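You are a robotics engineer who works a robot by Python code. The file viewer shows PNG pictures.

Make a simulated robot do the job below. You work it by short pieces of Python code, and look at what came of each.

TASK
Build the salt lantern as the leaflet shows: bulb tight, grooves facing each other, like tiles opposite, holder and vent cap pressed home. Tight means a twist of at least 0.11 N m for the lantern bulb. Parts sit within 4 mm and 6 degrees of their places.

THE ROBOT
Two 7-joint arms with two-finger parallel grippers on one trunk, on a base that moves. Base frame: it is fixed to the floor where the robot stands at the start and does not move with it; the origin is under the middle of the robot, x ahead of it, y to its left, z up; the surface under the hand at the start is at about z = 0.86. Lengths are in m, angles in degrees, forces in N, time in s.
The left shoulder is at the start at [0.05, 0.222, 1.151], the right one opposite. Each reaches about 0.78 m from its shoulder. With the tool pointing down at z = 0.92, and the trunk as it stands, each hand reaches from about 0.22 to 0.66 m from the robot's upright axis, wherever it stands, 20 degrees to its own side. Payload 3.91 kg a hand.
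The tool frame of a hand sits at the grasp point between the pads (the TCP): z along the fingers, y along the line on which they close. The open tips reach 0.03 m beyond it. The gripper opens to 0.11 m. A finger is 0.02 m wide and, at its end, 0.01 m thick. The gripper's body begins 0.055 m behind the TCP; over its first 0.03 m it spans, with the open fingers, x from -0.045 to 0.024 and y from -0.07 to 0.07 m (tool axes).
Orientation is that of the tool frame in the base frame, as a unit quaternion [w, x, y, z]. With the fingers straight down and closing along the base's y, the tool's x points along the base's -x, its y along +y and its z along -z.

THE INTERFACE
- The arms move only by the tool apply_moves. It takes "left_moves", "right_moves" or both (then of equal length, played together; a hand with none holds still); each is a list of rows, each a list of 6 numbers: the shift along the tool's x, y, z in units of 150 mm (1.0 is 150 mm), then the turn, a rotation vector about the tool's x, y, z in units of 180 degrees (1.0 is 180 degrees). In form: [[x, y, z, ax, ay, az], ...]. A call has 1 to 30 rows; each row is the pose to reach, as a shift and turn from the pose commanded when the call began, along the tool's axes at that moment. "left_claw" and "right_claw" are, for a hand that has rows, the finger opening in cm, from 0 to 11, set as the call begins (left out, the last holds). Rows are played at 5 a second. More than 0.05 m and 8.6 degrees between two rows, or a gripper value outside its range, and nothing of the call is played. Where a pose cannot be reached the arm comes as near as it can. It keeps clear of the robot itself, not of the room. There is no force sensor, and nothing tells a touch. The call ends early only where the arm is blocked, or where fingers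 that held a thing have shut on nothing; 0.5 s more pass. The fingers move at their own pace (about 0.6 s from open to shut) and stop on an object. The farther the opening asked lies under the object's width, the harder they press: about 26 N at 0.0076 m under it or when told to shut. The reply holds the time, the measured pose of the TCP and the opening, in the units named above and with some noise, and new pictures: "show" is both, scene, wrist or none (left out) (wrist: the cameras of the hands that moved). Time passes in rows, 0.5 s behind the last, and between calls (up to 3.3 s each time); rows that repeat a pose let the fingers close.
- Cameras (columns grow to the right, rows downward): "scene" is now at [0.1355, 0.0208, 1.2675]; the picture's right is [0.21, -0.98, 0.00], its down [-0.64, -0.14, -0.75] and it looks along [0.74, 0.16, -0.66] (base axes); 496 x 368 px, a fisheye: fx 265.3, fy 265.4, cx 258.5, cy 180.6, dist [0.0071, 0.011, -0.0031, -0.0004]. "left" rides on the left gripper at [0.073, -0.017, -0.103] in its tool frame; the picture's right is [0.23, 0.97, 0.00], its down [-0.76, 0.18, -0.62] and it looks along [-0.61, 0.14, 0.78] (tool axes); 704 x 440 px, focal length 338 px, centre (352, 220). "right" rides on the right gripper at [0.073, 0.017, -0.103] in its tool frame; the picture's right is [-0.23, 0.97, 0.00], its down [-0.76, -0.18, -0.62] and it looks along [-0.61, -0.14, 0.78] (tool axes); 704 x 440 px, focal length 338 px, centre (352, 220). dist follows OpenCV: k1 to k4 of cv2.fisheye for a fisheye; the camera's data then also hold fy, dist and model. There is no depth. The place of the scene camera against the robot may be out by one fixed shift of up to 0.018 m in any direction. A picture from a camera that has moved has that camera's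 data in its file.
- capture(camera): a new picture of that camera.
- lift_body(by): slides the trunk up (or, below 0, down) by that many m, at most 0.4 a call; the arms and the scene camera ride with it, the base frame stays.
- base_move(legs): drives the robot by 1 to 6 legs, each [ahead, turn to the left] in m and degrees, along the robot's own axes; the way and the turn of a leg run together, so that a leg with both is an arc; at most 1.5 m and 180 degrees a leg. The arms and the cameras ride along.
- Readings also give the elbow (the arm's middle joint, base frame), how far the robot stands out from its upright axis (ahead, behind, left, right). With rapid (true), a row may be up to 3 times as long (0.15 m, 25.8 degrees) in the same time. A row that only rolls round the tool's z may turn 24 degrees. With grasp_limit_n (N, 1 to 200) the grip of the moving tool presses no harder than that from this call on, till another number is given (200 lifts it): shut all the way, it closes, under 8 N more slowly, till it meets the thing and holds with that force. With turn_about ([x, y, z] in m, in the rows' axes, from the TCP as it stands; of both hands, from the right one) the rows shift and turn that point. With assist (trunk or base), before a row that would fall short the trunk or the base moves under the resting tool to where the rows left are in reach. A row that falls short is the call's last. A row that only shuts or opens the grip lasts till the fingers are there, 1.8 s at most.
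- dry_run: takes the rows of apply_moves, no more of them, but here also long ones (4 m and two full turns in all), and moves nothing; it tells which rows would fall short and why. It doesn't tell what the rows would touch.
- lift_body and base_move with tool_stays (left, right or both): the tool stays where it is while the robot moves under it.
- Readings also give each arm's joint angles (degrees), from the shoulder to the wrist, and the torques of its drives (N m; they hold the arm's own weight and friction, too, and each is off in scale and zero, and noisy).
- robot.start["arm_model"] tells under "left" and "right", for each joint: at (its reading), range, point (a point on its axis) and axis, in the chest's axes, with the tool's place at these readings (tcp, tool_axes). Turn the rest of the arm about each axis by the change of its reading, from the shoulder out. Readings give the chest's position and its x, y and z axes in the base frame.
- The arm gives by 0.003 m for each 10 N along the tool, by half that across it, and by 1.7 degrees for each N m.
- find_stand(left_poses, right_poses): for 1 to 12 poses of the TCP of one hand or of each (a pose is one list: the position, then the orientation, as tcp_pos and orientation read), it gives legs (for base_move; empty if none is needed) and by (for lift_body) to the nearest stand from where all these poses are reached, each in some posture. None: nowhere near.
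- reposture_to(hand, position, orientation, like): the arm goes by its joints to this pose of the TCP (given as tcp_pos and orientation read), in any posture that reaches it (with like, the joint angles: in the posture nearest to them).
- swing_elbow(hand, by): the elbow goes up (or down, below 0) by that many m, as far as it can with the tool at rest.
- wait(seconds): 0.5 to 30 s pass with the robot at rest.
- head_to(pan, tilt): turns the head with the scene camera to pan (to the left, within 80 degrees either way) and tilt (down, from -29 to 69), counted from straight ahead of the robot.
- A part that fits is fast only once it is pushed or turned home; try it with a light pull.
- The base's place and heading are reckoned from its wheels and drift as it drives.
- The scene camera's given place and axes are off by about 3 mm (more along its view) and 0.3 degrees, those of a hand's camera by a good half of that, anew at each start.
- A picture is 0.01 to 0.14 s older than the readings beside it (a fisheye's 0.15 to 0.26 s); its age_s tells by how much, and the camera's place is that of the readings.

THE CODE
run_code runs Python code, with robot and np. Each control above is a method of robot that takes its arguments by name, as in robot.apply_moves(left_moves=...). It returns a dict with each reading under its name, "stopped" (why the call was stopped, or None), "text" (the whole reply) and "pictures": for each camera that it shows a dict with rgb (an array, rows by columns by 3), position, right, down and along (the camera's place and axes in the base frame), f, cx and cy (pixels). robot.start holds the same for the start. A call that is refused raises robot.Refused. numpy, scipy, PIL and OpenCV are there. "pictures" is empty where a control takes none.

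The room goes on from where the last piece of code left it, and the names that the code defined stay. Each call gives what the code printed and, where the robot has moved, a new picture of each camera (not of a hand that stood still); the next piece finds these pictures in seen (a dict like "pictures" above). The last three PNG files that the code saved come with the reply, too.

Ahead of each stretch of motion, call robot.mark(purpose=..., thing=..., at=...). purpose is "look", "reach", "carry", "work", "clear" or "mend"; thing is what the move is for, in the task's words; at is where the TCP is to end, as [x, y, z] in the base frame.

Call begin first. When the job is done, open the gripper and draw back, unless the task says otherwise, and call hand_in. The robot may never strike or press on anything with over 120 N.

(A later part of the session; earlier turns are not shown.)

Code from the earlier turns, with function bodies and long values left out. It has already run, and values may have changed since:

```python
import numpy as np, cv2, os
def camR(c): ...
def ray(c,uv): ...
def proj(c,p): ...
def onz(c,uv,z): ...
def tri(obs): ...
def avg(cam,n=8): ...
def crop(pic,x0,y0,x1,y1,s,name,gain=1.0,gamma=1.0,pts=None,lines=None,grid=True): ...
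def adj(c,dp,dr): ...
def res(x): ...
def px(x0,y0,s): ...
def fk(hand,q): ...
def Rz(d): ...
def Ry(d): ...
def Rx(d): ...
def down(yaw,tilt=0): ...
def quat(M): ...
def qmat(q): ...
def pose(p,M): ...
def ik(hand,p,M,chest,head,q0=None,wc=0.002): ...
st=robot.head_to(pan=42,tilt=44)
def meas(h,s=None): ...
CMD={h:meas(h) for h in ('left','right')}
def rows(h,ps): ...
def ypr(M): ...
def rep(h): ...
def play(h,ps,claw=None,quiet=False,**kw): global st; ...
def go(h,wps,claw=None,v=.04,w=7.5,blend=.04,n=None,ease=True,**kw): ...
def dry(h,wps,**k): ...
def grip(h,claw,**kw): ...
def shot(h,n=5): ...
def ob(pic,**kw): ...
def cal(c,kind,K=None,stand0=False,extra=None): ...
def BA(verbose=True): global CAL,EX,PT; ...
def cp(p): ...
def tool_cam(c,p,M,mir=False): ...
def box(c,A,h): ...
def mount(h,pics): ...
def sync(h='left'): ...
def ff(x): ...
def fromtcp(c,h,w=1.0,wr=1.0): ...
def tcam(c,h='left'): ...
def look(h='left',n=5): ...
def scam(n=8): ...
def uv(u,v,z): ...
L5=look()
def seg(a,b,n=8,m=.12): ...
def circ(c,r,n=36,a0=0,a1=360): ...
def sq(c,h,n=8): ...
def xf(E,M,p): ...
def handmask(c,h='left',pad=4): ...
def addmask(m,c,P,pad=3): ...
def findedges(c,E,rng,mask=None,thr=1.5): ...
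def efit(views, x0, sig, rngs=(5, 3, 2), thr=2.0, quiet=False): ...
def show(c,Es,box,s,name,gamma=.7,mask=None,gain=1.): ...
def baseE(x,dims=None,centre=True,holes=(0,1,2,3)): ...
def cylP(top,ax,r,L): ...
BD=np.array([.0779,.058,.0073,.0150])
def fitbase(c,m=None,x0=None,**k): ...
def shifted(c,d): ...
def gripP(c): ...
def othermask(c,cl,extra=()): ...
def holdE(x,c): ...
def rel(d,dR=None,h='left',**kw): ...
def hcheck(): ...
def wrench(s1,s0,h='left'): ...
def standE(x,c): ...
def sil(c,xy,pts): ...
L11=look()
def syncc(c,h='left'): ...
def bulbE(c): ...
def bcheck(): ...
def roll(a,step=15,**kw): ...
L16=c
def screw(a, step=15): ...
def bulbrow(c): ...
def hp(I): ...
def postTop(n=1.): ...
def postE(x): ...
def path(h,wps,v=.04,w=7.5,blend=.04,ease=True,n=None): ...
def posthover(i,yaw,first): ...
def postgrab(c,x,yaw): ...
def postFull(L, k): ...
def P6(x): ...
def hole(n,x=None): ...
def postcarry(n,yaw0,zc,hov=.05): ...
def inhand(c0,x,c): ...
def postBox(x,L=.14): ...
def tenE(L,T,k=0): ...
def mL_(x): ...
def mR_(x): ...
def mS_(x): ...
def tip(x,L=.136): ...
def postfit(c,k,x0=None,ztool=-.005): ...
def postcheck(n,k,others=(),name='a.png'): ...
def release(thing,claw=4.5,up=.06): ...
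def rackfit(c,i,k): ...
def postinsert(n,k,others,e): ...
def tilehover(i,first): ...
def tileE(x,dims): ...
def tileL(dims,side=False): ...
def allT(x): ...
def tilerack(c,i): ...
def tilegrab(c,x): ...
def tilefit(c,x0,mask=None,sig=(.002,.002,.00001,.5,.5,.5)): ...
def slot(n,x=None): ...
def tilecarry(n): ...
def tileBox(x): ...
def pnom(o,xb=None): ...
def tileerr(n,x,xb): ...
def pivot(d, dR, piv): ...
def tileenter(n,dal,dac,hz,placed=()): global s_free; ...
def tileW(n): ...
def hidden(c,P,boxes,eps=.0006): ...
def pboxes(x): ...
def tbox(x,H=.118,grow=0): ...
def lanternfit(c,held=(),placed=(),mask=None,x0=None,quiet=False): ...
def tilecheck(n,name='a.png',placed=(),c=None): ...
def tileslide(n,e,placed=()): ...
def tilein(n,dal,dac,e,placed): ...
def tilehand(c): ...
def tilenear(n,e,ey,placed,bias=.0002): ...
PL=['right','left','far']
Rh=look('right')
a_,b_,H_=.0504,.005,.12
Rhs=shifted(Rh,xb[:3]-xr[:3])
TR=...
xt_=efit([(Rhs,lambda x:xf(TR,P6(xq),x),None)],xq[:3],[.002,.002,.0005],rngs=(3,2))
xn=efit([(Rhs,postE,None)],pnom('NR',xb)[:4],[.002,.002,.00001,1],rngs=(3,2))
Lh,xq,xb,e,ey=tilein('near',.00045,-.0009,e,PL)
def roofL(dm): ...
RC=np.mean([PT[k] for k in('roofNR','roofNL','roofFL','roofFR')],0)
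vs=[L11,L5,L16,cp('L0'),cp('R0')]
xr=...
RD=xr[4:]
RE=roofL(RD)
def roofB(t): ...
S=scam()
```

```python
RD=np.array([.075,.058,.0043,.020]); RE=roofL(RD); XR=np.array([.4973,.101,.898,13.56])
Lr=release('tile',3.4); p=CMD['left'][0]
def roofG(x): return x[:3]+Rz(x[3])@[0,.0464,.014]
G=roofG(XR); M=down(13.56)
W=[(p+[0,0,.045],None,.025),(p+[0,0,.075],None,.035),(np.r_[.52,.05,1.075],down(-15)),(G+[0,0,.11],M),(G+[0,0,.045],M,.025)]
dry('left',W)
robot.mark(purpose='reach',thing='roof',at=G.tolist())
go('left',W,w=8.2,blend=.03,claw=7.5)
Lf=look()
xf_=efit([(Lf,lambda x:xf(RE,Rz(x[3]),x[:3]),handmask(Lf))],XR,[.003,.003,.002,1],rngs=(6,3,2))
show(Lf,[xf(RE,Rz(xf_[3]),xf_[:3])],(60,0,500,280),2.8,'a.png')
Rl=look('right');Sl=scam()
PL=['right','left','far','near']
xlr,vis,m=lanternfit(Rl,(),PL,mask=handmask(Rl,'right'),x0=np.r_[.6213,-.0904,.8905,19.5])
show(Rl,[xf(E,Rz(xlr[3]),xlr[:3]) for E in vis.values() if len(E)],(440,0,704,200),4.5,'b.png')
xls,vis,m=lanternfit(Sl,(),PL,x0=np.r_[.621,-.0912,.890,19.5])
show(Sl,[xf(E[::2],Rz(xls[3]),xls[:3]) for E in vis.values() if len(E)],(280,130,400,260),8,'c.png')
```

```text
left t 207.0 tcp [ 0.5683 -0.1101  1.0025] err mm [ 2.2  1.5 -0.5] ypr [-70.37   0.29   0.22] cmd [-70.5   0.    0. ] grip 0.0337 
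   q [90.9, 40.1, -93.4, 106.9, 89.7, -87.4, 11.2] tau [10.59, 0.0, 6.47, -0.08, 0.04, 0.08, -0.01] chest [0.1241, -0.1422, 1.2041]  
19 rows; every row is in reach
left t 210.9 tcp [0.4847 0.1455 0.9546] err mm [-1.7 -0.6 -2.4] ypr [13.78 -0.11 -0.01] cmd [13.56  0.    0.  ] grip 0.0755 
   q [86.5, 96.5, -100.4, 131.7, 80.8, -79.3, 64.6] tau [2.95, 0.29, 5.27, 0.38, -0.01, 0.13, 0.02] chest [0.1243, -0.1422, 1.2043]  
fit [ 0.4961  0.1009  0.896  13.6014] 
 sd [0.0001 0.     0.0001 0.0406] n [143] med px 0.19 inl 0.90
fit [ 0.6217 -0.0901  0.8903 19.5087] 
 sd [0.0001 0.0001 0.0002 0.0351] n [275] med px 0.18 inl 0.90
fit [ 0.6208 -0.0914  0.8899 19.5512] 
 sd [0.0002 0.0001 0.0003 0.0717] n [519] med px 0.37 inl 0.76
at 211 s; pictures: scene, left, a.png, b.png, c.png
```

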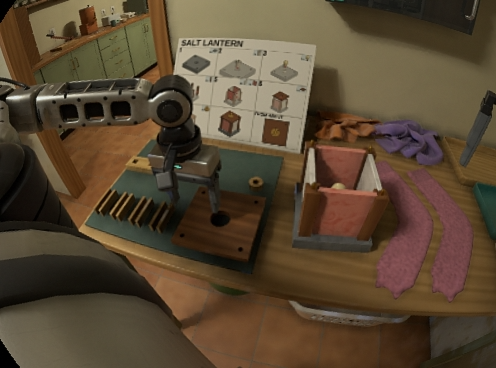

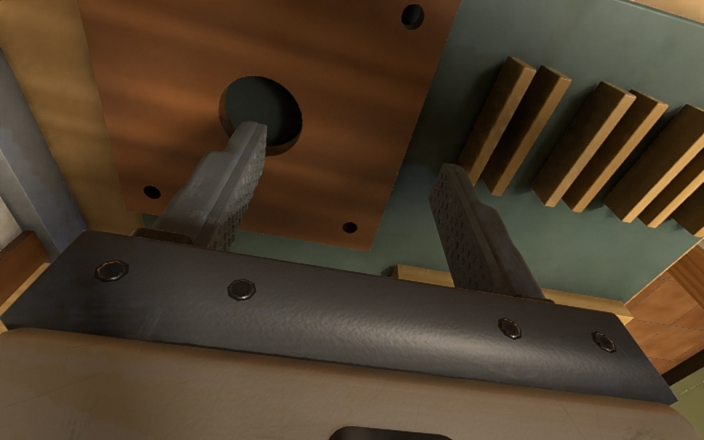

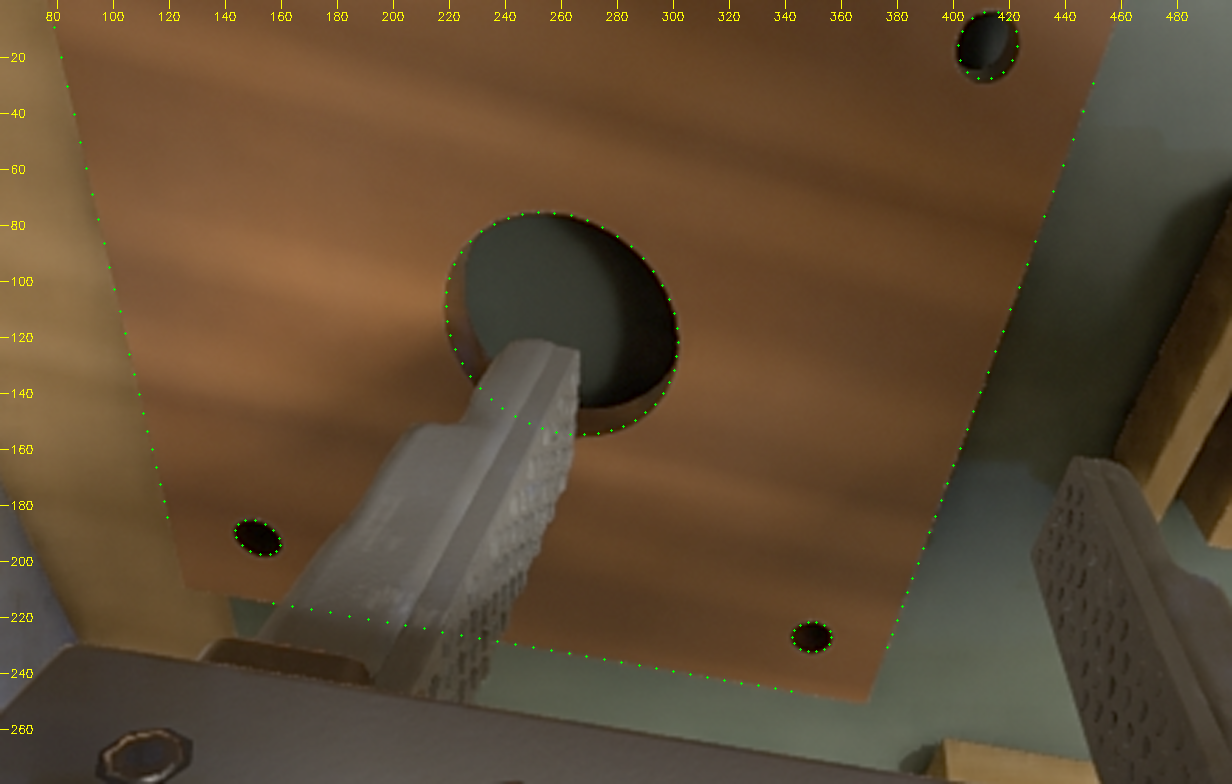

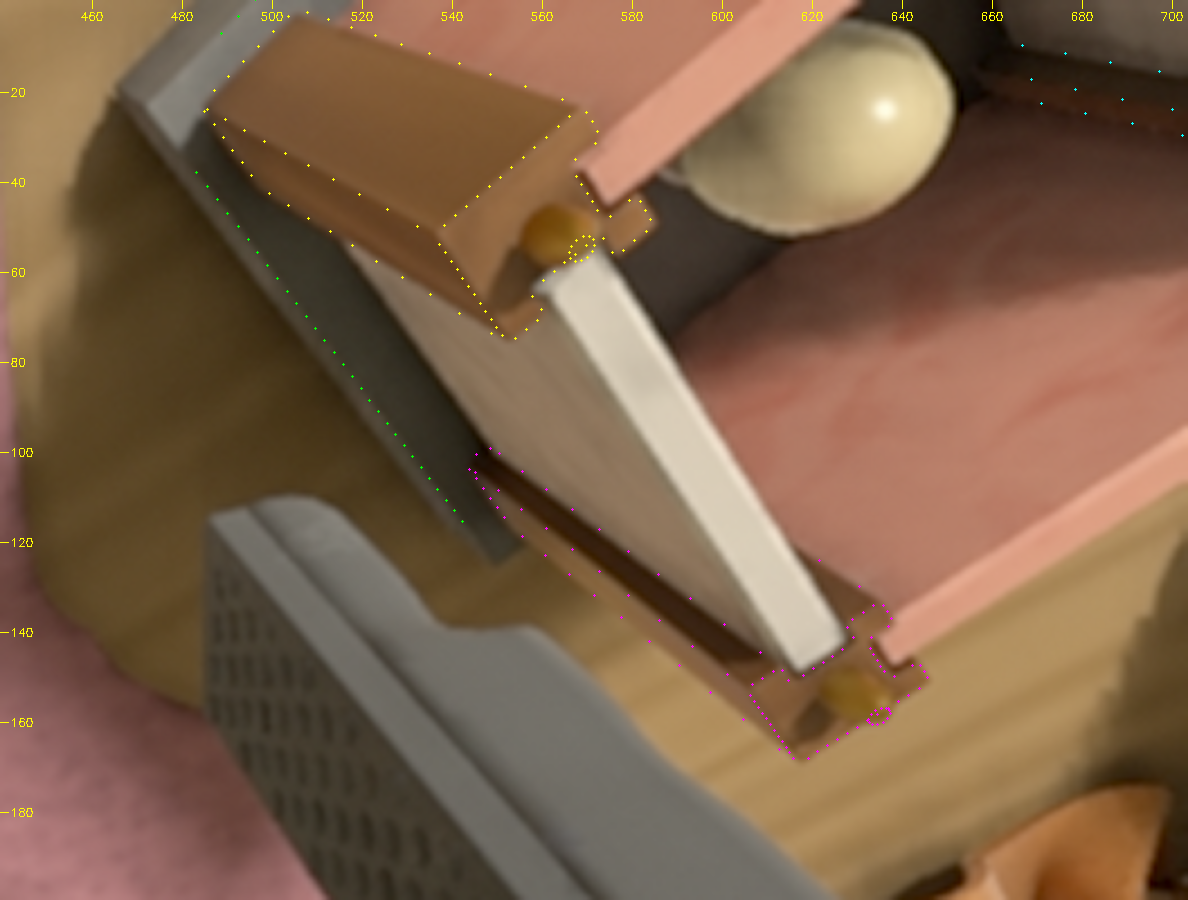

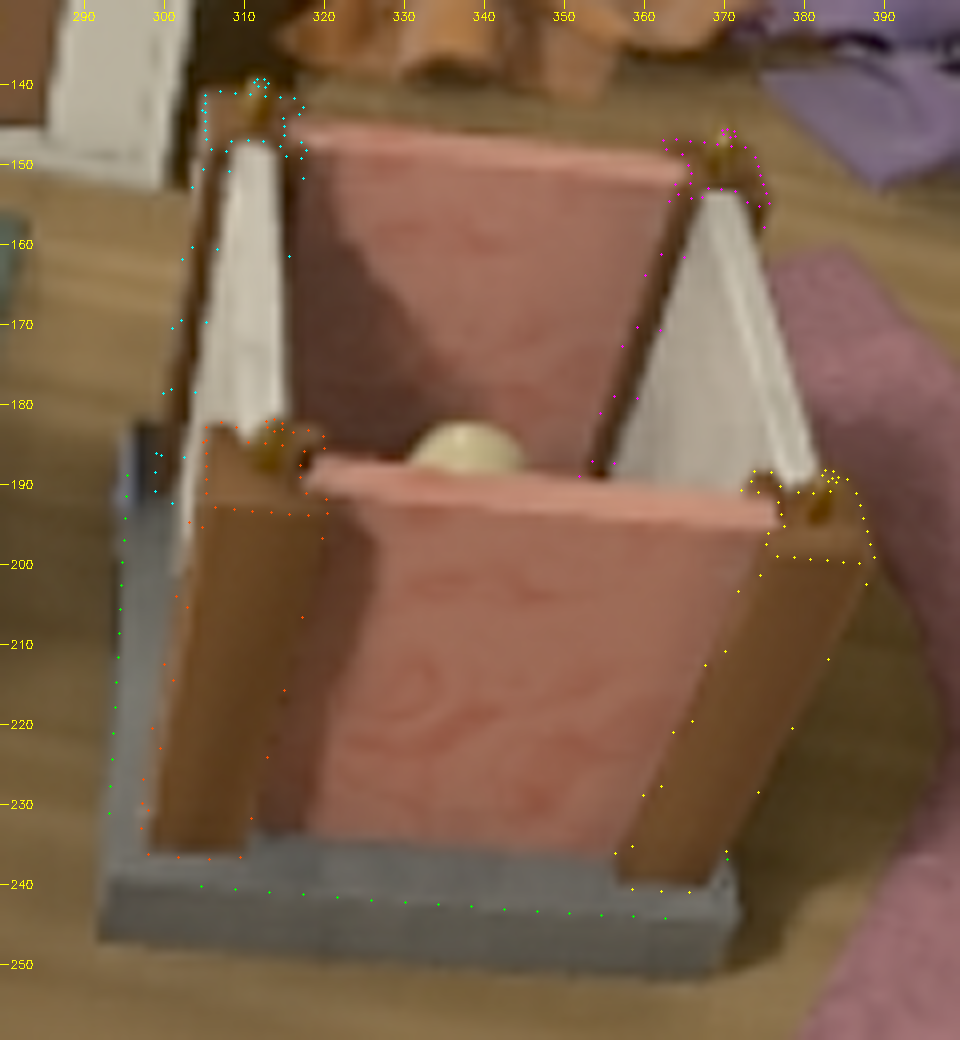

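```python
syncc(Lf); G=roofG(xf_)-[0,0,.001]; M=down(xf_[3])
go('left',[(G+[0,0,.025],M),(G,M)],v=.015,blend=.01)
grip('left',0,grasp_limit_n=200)
Lg=look()
def rooffit(c,x0,sig=(.002,.002,.002,1,1,1)): return efit([(c,lambda x:xf(RE,P6(x),x[:3]),handmask(c))],x0,sig,rngs=(6,3,2))
xg=rooffit(Lg,[*xf_,0,0])
show(Lg,[xf(RE,P6(xg),xg[:3])],(0,0,540,280),2.3,'a.png')
```

```text
left t 212.4 tcp [0.4855 0.1456 0.9098] err mm [ 0.3 -0.4  0.8] ypr [13.78 -0.1  -0.13] cmd [13.6  0.   0. ] grip 0.0755 
   q [80.8, 93.5, -105.0, 128.6, 74.6, -70.8, 66.1] tau [3.13, 0.85, 4.97, 0.69, -0.04, 0.14, 0.02] chest [0.1242, -0.1422, 1.2043]  
left t 213.7 tcp [0.4855 0.1456 0.9097] err mm [ 0.3 -0.4  0.7] ypr [13.67 -0.11 -0.01] cmd [13.6  0.   0. ] grip 0.0542 
   q [80.7, 93.4, -105.0, 128.6, 74.6, -70.9, 66.2] tau [3.25, 1.87, 5.16, 1.06, -0.11, 0.12, 0.05] chest [0.1243, -0.1422, 1.2044]  
fit [ 0.4963  0.0991  0.8976 13.6285  0.3781  0.1618] 
 sd [0.0001 0.0001 0.0001 0.0483 0.1033 0.1069] n [67] med px 0.11 inl 0.93
at 214 s; pictures: scene, left, a.png
```

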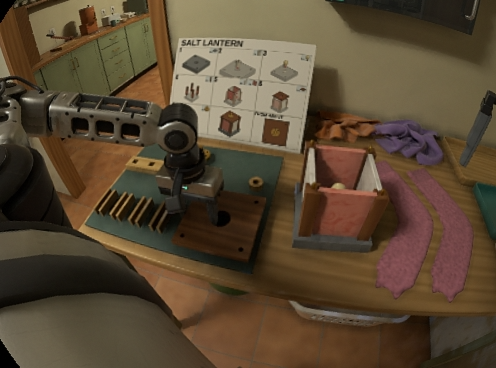

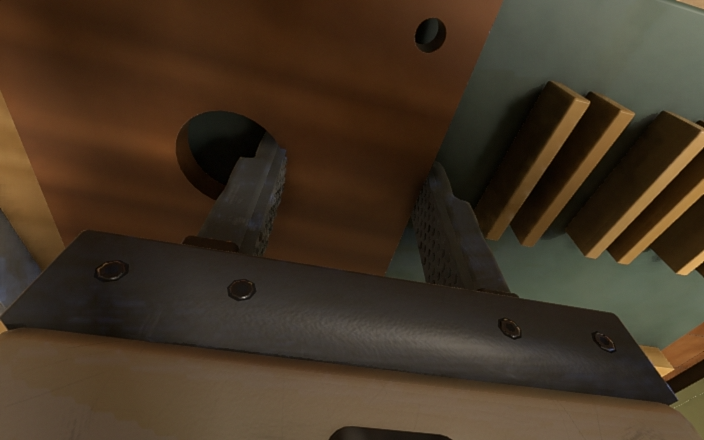

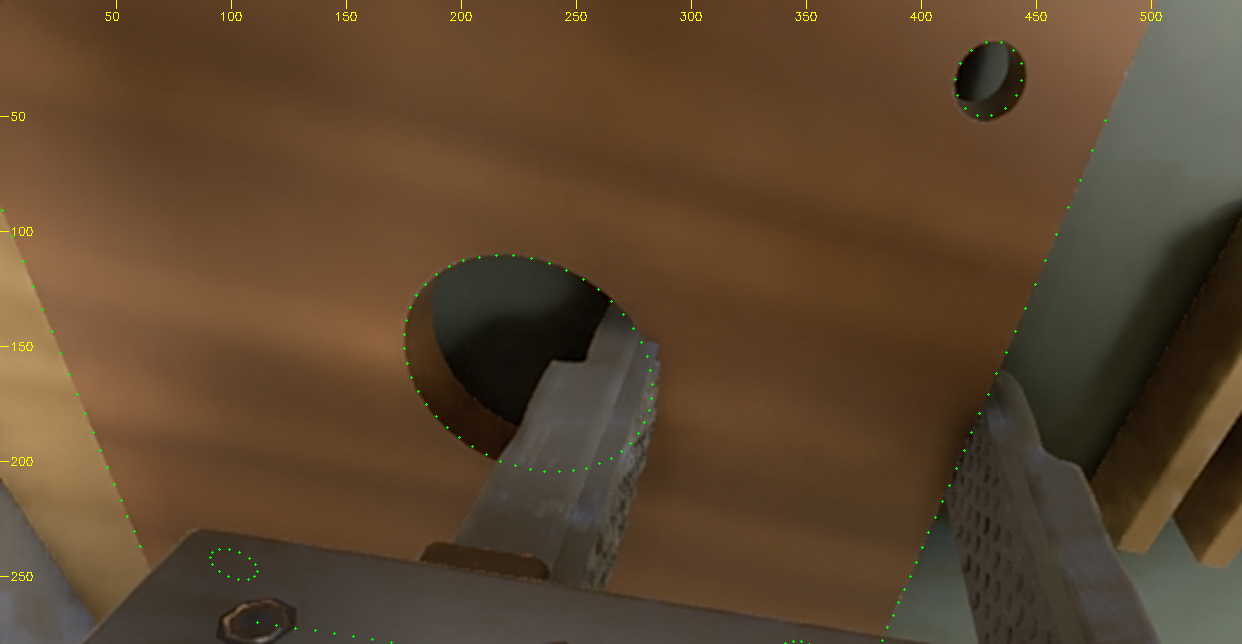

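```python
def rooftarget(c,x,xt):
    # TCP pose that brings the held part from x to xt
    A=P6(xt)@P6(x).T; return np.array(xt[:3])+A@(c['p']-x[:3]),A@c['M']
XT=np.array([.6214,-.0912,.8895+.132,19.5,0,0])
robot.mark(purpose='carry',thing='roof',at=rooftarget(Lg,xg,XT)[0].tolist())
p=CMD['left'][0]
go('left',[(p+[0,0,.02],None,.012),(p+[.012,-.015,.155],down(16),.03)],blend=.01)
Lh=look(); xq=rooffit(Lh,inhand(Lg,xg,Lh)); print(inhand(Lg,xg,Lh))
if np.abs(xq[4:]).max()<3:
    syncc(Lh); Lg,xg=Lh,xq; T,M=rooftarget(Lh,xq,XT)
    go('left',[(T+[0,0,.038],M,.03),(T+[0,0,.021],M,.01)],blend=.012)
    Lh=look(); xq=rooffit(Lh,inhand(Lg,xg,Lh))
Rh=look('right');Sh=scam()
```

```text
left t 216.0 tcp [0.4979 0.13   1.0653] err mm [ 0.7 -1.   1.3] ypr [15.63  0.07  0.36] cmd [16.  0.  0.] grip 0.0542 
   q [94.0, 92.0, -82.2, 130.1, 97.4, -99.4, 69.3] tau [4.66, 0.0, 6.08, -0.78, 0.14, 0.22, 0.04] chest [0.1235, -0.1422, 1.2044]  
fit [ 0.5105  0.0839  1.0528 15.2549  0.618   0.6727] 
 sd [0.0001 0.     0.0001 0.0589 0.0991 0.1193] n [59] med px 0.18 inl 0.86
[ 0.5103  0.0839  1.0529 15.6334  0.6444  0.4353]
left t 218.6 tcp [ 0.6061 -0.0446  1.056 ] err mm [0.8 1.5 1.7] ypr [20.04 -0.2  -0.85] cmd [19.9  -0.45 -0.43] grip 0.0542 
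   q [92.0, 50.5, -84.8, 104.2, 92.6, -95.3, 88.7] tau [10.67, -0.12, 6.85, -0.73, -0.04, 0.25, 0.0] chest [0.1235, -0.1422, 1.2044]  
fit [ 0.6221 -0.0898  1.0447 20.019  -0.584  -0.0418] 
 sd [0.0001 0.0001 0.0001 0.0521 0.1238 0.1192] n [66] med px 0.21 inl 0.85
at 219 s; pictures: scene, left
```

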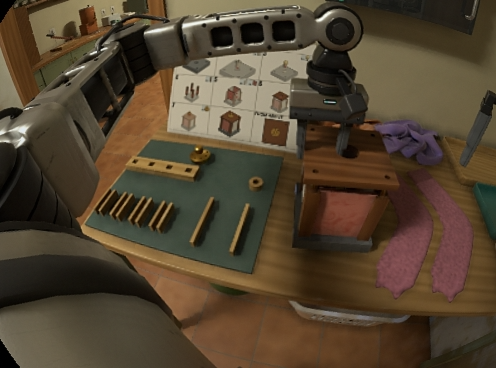

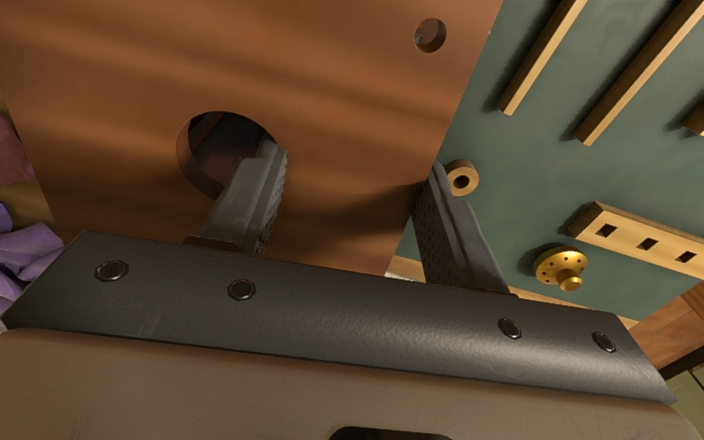

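```python
def rbox(x,grow=0): A=P6(x); return [(x[:3]+A@[0,0,-.006],A,np.array([.075,.075,.006])+grow)]
RE2=np.vstack([RE,sq([0,0,-.012],.075,30)])
def gboxes(c): return [(c['p']+c['M']@np.array(a),c['M'],b) for a,b in[((0,.036,-.012),(.014,.013,.046)),((0,-.036,-.012),(.014,.013,.046)),((-.008,0,-.125),(.045,.075,.075)),((.083,-.02,-.113),(.025,.025,.025))]]
def roofcheck(Lh,xq,Rh,Sh):
    out=[];V=[]
    for c,x0,nm,box,sc_ in((Rh,xlr,'b.png',(440,0,704,230),4.5),(Sh,xls,'c.png',(280,110,410,260),7)):
        m=handmask(c,'right') if 'M' in c else None
        xl,vis,_=lanternfit(c,rbox(xq,.003)+gboxes(Lh),PL,mask=m,x0=x0)
        cs=shifted(c,XT[:3]-[0,0,.132]-xl[:3]); E=RE2[~hidden(cs,xf(RE2,P6(xq),xq[:3])[:,:3],rbox(xq)+gboxes(Lh))]
        V.append((cs,(lambda x,E=E:xf(E,P6(x),x[:3])),m))
        x=efit(V[-1:],xq,[.003,.003,.001,.5,.3,.3],rngs=(4,3,2)); print('   roof-target mm',np.round((x[:3]-XT[:3])*1e3,1),'yaw',round(x[3]-xl[3],2))
        show(cs,[xf(E,P6(x),x[:3])]+[xf(e_,Rz(xl[3]),XT[:3]-[0,0,.132]) for e_ in vis.values() if len(e_)],box,sc_,nm)
    x=efit(V,xq,[.003,.003,.001,.3,.3,.3],rngs=(4,3,2)); print('both: roof-target mm',np.round((x[:3]-XT[:3])*1e3,1),'left',np.round((xq[:3]-XT[:3])*1e3,1))
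    show(Lh,[xf(circ([0,0,z],r,24),np.eye(3),hole('NL')) for z,r in((.132,.00175),(.127,.0035))],(400,5,460,65),14,'a.png',gamma=.5)
    return x
xo=roofcheck(Lh,xq,Rh,Sh)
```

```text
fit [ 0.6102 -0.0986  0.9122 21.4863] 
 sd [0.0004 0.0003 0.001  0.0669] n [139] med px 0.52 inl 0.69
fit [ 0.6247 -0.0898  1.0518 19.5405  9.413   1.9144] 
 sd [0.0006 0.0004 0.001  0.0569 0.3248 0.3358] n [84] med px 0.22 inl 0.76
   roof-target mm [ 3.3  1.4 30.3] yaw -1.95
fit [ 0.619  -0.0912  0.8931 19.316 ] 
 sd [0.0004 0.0001 0.0006 0.1324] n [303] med px 0.45 inl 0.72
fit [ 0.6219 -0.0884  1.044  20.0624 -0.7318 -0.1118] 
 sd [0.0006 0.0001 0.0004 0.1477 0.1537 0.1577] n [178] med px 0.16 inl 0.94
   roof-target mm [ 0.5  2.8 22.5] yaw 0.75
fit [ 0.623  -0.0884  1.0434 20.4532 -0.4481 -0.366 ] 
 sd [0.0002 0.0001 0.0002 0.0791 0.1306 0.1234] n [63, 177] med px 0.21 inl 0.88
both: roof-target mm [ 1.6  2.8 21.9] left [ 0.7  1.4 23.2]
at 219 s; pictures: b.png, c.png, a.png
```

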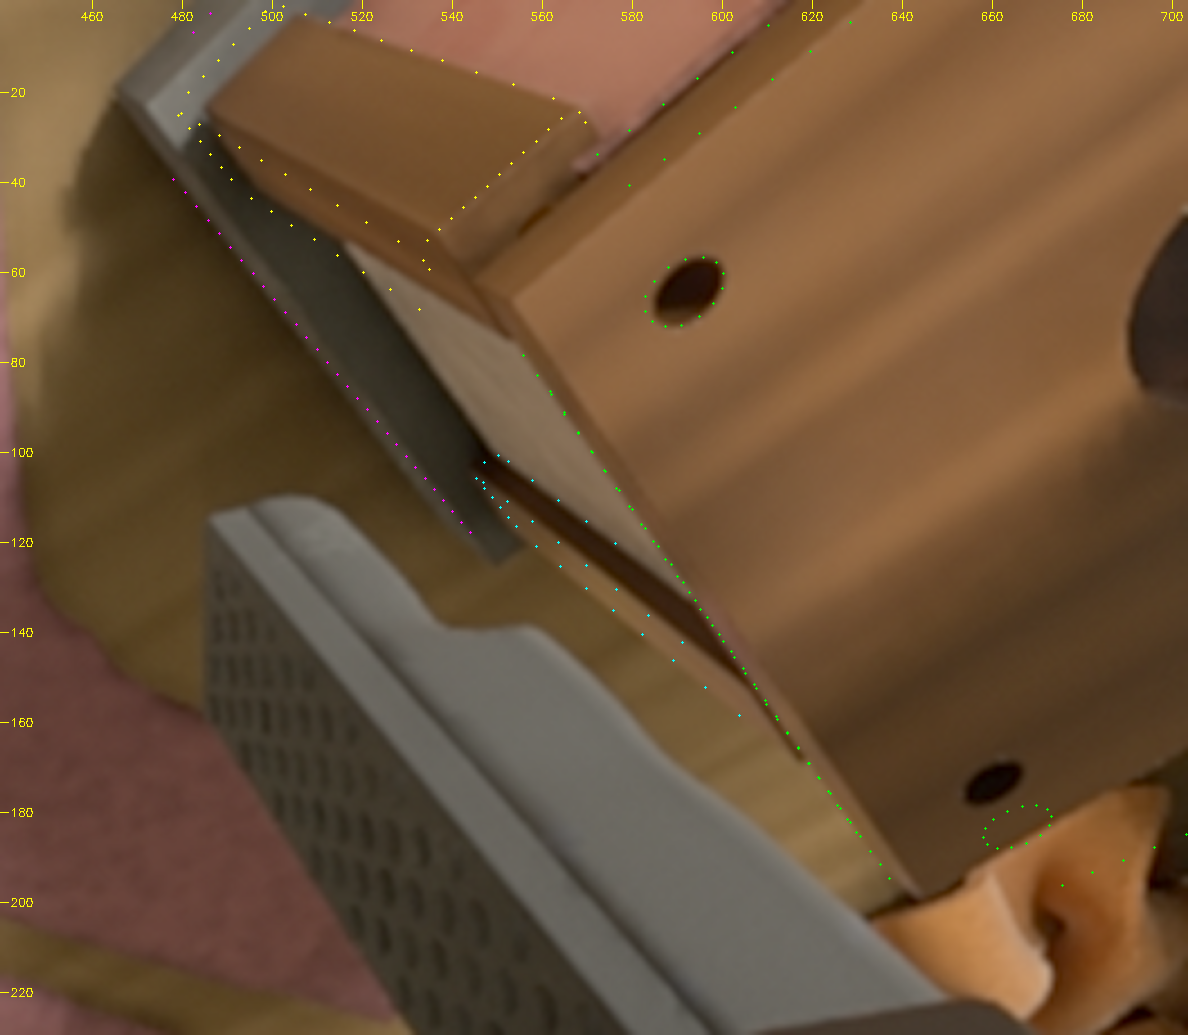

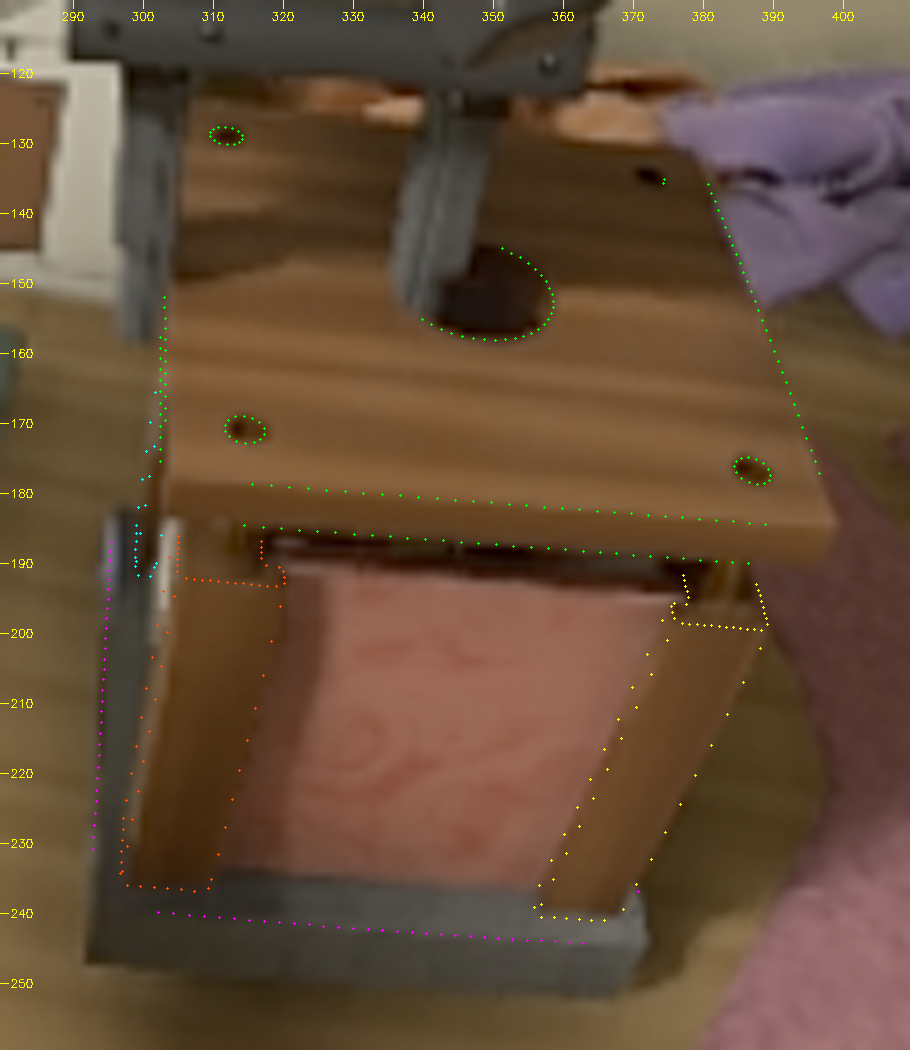

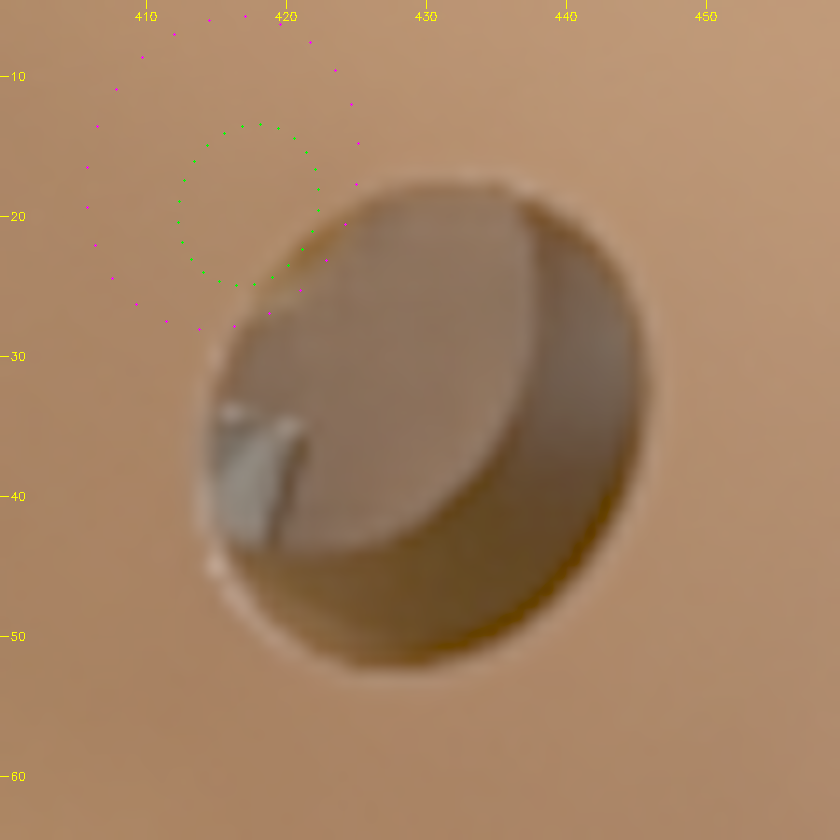

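```python
XL=XT[:3]-[0,0,.132]
def imshift(a,b,box):
    x0,y0,x1,y1=box; f=lambda c:cv2.Laplacian(cv2.GaussianBlur(np.log(c['rgb'][y0:y1,x0:x1].astype(np.float32).mean(2)+8),(0,0),1.2),cv2.CV_32F)
    Wm=np.eye(2,3,dtype=np.float32); cc,Wm=cv2.findTransformECC(f(a),f(b),Wm,cv2.MOTION_TRANSLATION,(3,50,1e-5),None,1); return Wm[:,2],cc
def reuse(ref,xl,c,box):
    sh,cc=imshift(ref,c,box); print('image shift',sh,round(cc,2))
    o={k:v for k,v in shifted(ref,XL-xl[:3]).items() if k!='g'}; o['rgb']=c['rgb']; o['cx']+=sh[0]; o['cy']+=sh[1]; return o
def roofcheck(Lh,xq,Rh,Sh):
    V=[]
    for cs,nm,box,sc_ in((reuse(Rl,xlr,Rh,(340,0,450,110)),'b.png',(440,0,704,230),4.5),(reuse(Sl,xls,Sh,(280,225,480,305)),'c.png',(280,110,410,260),7)):
        m=handmask(cs|{'position':Rl['position']},'right') if 'M' in cs else None
        E=RE2[~hidden(cs,xf(RE2,P6(xq),xq[:3])[:,:3],rbox(xq)+gboxes(Lh))]
        V.append((cs,(lambda x,E=E:xf(E,P6(x),x[:3])),m))
        x=efit(V[-1:],xq,[.003,.003,.0001,.5,.03,.03],rngs=(5,3,2)); print('   roof-target mm',np.round((x[:3]-XT[:3])*1e3,1))
        show(cs,[xf(E,P6(x),x[:3]),baseE([*XL,19.5],BD,False,())],box,sc_,nm)
    x=efit(V,x,[.003,.003,.001,.3,.3,.3],rngs=(4,3,2)); print('both: roof-target mm',np.round((x[:3]-XT[:3])*1e3,1),'left',np.round((xq[:3]-XT[:3])*1e3,1))
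    show(Lh,[xf(circ([0,0,z],r,24),np.eye(3),hole('NL')) for z,r in((.132,.00175),(.127,.0035))],(400,5,460,65),14,'a.png',gamma=.5)
    return x
xo=roofcheck(Lh,xq,Rh,Sh)
pc=onz(Lh,(421.5,34.8),1.0095)-Rz(19.5)@[.007,.0058,0]; print('NL hole - NL post, left cam',(xq[:3]+P6(xq)@[-.058,.058,-.012]-pc)*1e3, 'by others',(xo[:3]+P6(xo)@[-.058,.058,-.012]-hole('NL',np.r_[XL,19.5]))*1e3)
```

```text
image shift [-0.0928  0.0419] 0.99
image shift [-0.0086  0.0741] 0.83
fit [ 0.6223 -0.0886  1.0447 19.8127 -0.5962 -0.5329] 
 sd [0.0001 0.0001 0.0001 0.0499 0.0332 0.0804] n [107] med px 0.19 inl 0.91
   roof-target mm [ 0.9  2.6 23.2]
fit [ 0.6201 -0.0884  1.0473 20.1328 -0.5905 -0.0463] 
 sd [0.0005 0.0001 0.0004 0.1178 0.0305 0.0301] n [177] med px 0.18 inl 0.93
   roof-target mm [-1.3  2.8 25.8]
fit [ 0.6215 -0.0891  1.0461 19.8843 -0.5795 -0.0405] 
 sd [0.0001 0.0001 0.0002 0.0462 0.0952 0.0635] n [110, 176] med px 0.22 inl 0.89
both: roof-target mm [ 0.1  2.1 24.6] left [ 0.7  1.4 23.2]
NL hole - NL post, left cam [ 1.3492  1.5068 22.8109] by others [ -0.1398   1.4611 144.1493]
at 219 s; pictures: b.png, c.png, a.png
```

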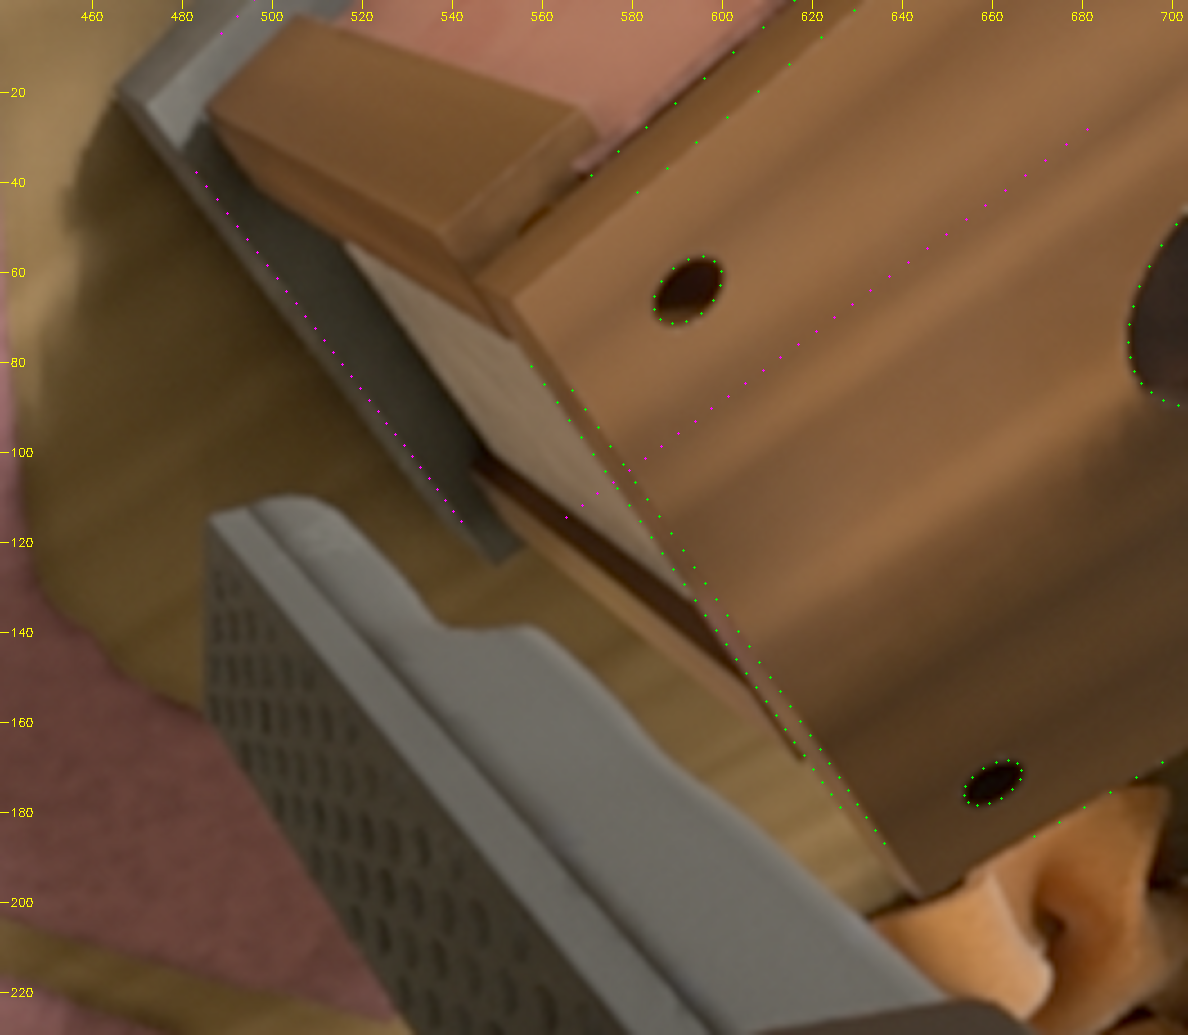

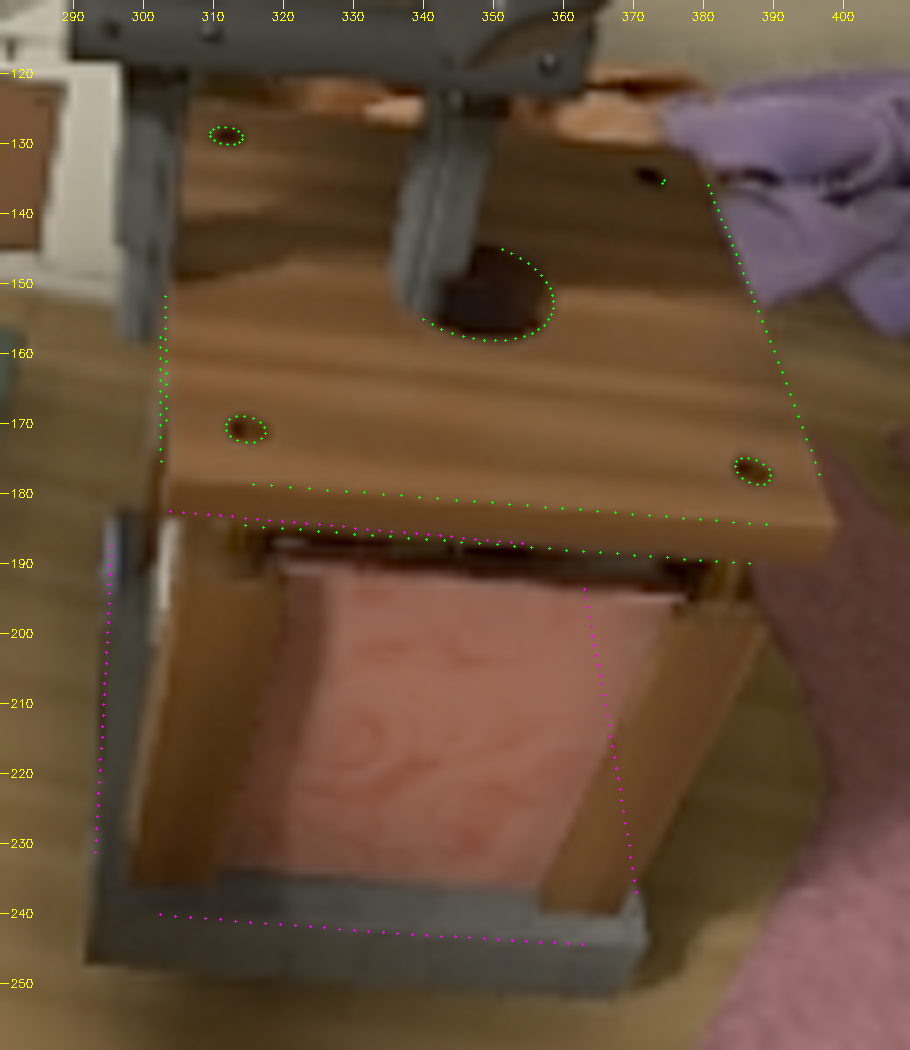

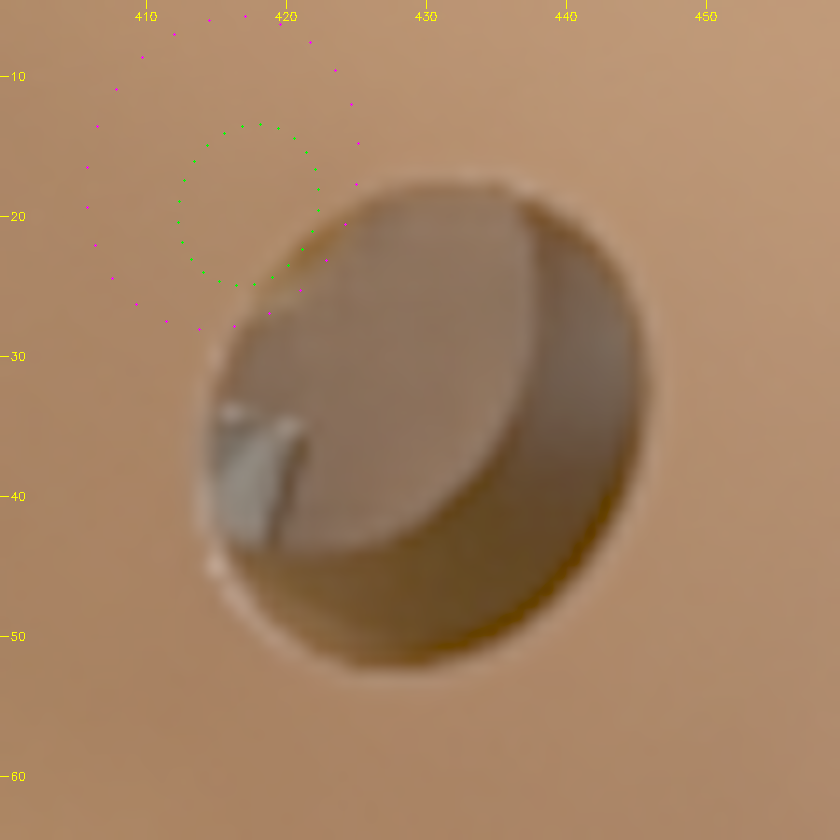

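```python
s_free=st
T,M=pivot([-.0009,-.0021,-.008],Rx(.5)@Rz(-.4),xq[:3]-Lh['p'])
go('left',[(T,M,.005),(T+[0,0,-.009],M,.004)],blend=.001)
wrench(st,s_free)
Lh=look(); print(inhand(Lg,xg,Lh)); xq=rooffit(Lh,inhand(Lg,xg,Lh)); Rh=look('right');Sh=scam()
xo=roofcheck(Lh,xq,Rh,Sh)
```

```text
left t 220.1 tcp [ 0.607  -0.0475  1.0398] err mm [2.3 0.6 2.1] ypr [19.92 -0.77 -0.25] cmd [19.5  -0.62  0.04] grip 0.0542 
   q [90.4, 49.9, -85.8, 104.4, 90.7, -94.1, 89.3] tau [10.51, 0.1, 6.94, -0.48, -0.11, 0.24, 0.03] chest [0.1234, -0.1422, 1.2044]  
force by hand N [ 0.2  0.2 -0. ]
[ 0.6232 -0.0926  1.0278 19.5453  0.2493 -0.1519]
fit [ 0.623  -0.0926  1.028  19.9375  0.2305 -0.2993] 
 sd [0.0001 0.0001 0.0001 0.0486 0.1248 0.1085] n [66] med px 0.22 inl 0.89
image shift [-0.0557  0.0093] 0.99
image shift [0.0044 0.0743] 0.84
fit [ 0.622  -0.0909  1.028  19.8693  0.2214 -0.4793] 
 sd [0.0001 0.0001 0.0001 0.0546 0.0316 0.0894] n [103] med px 0.21 inl 0.95
   roof-target mm [0.6 0.3 6.5]
fit [ 0.6229 -0.091   1.0281 19.9647  0.2154 -0.3102] 
 sd [0.0002 0.0001 0.0001 0.1346 0.0348 0.0324] n [164] med px 0.21 inl 0.93
   roof-target mm [1.5 0.2 6.6]
fit [ 0.6215 -0.0913  1.0289 19.8588  0.0928 -0.2056] 
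 sd [0.0001 0.0001 0.0002 0.0536 0.1169 0.0708] n [105, 165] med px 0.25 inl 0.92
both: roof-target mm [ 0.1 -0.1  7.4] left [ 1.6 -1.4  6.5]
at 220 s; pictures: scene, left, b.png, c.png, a.png
```

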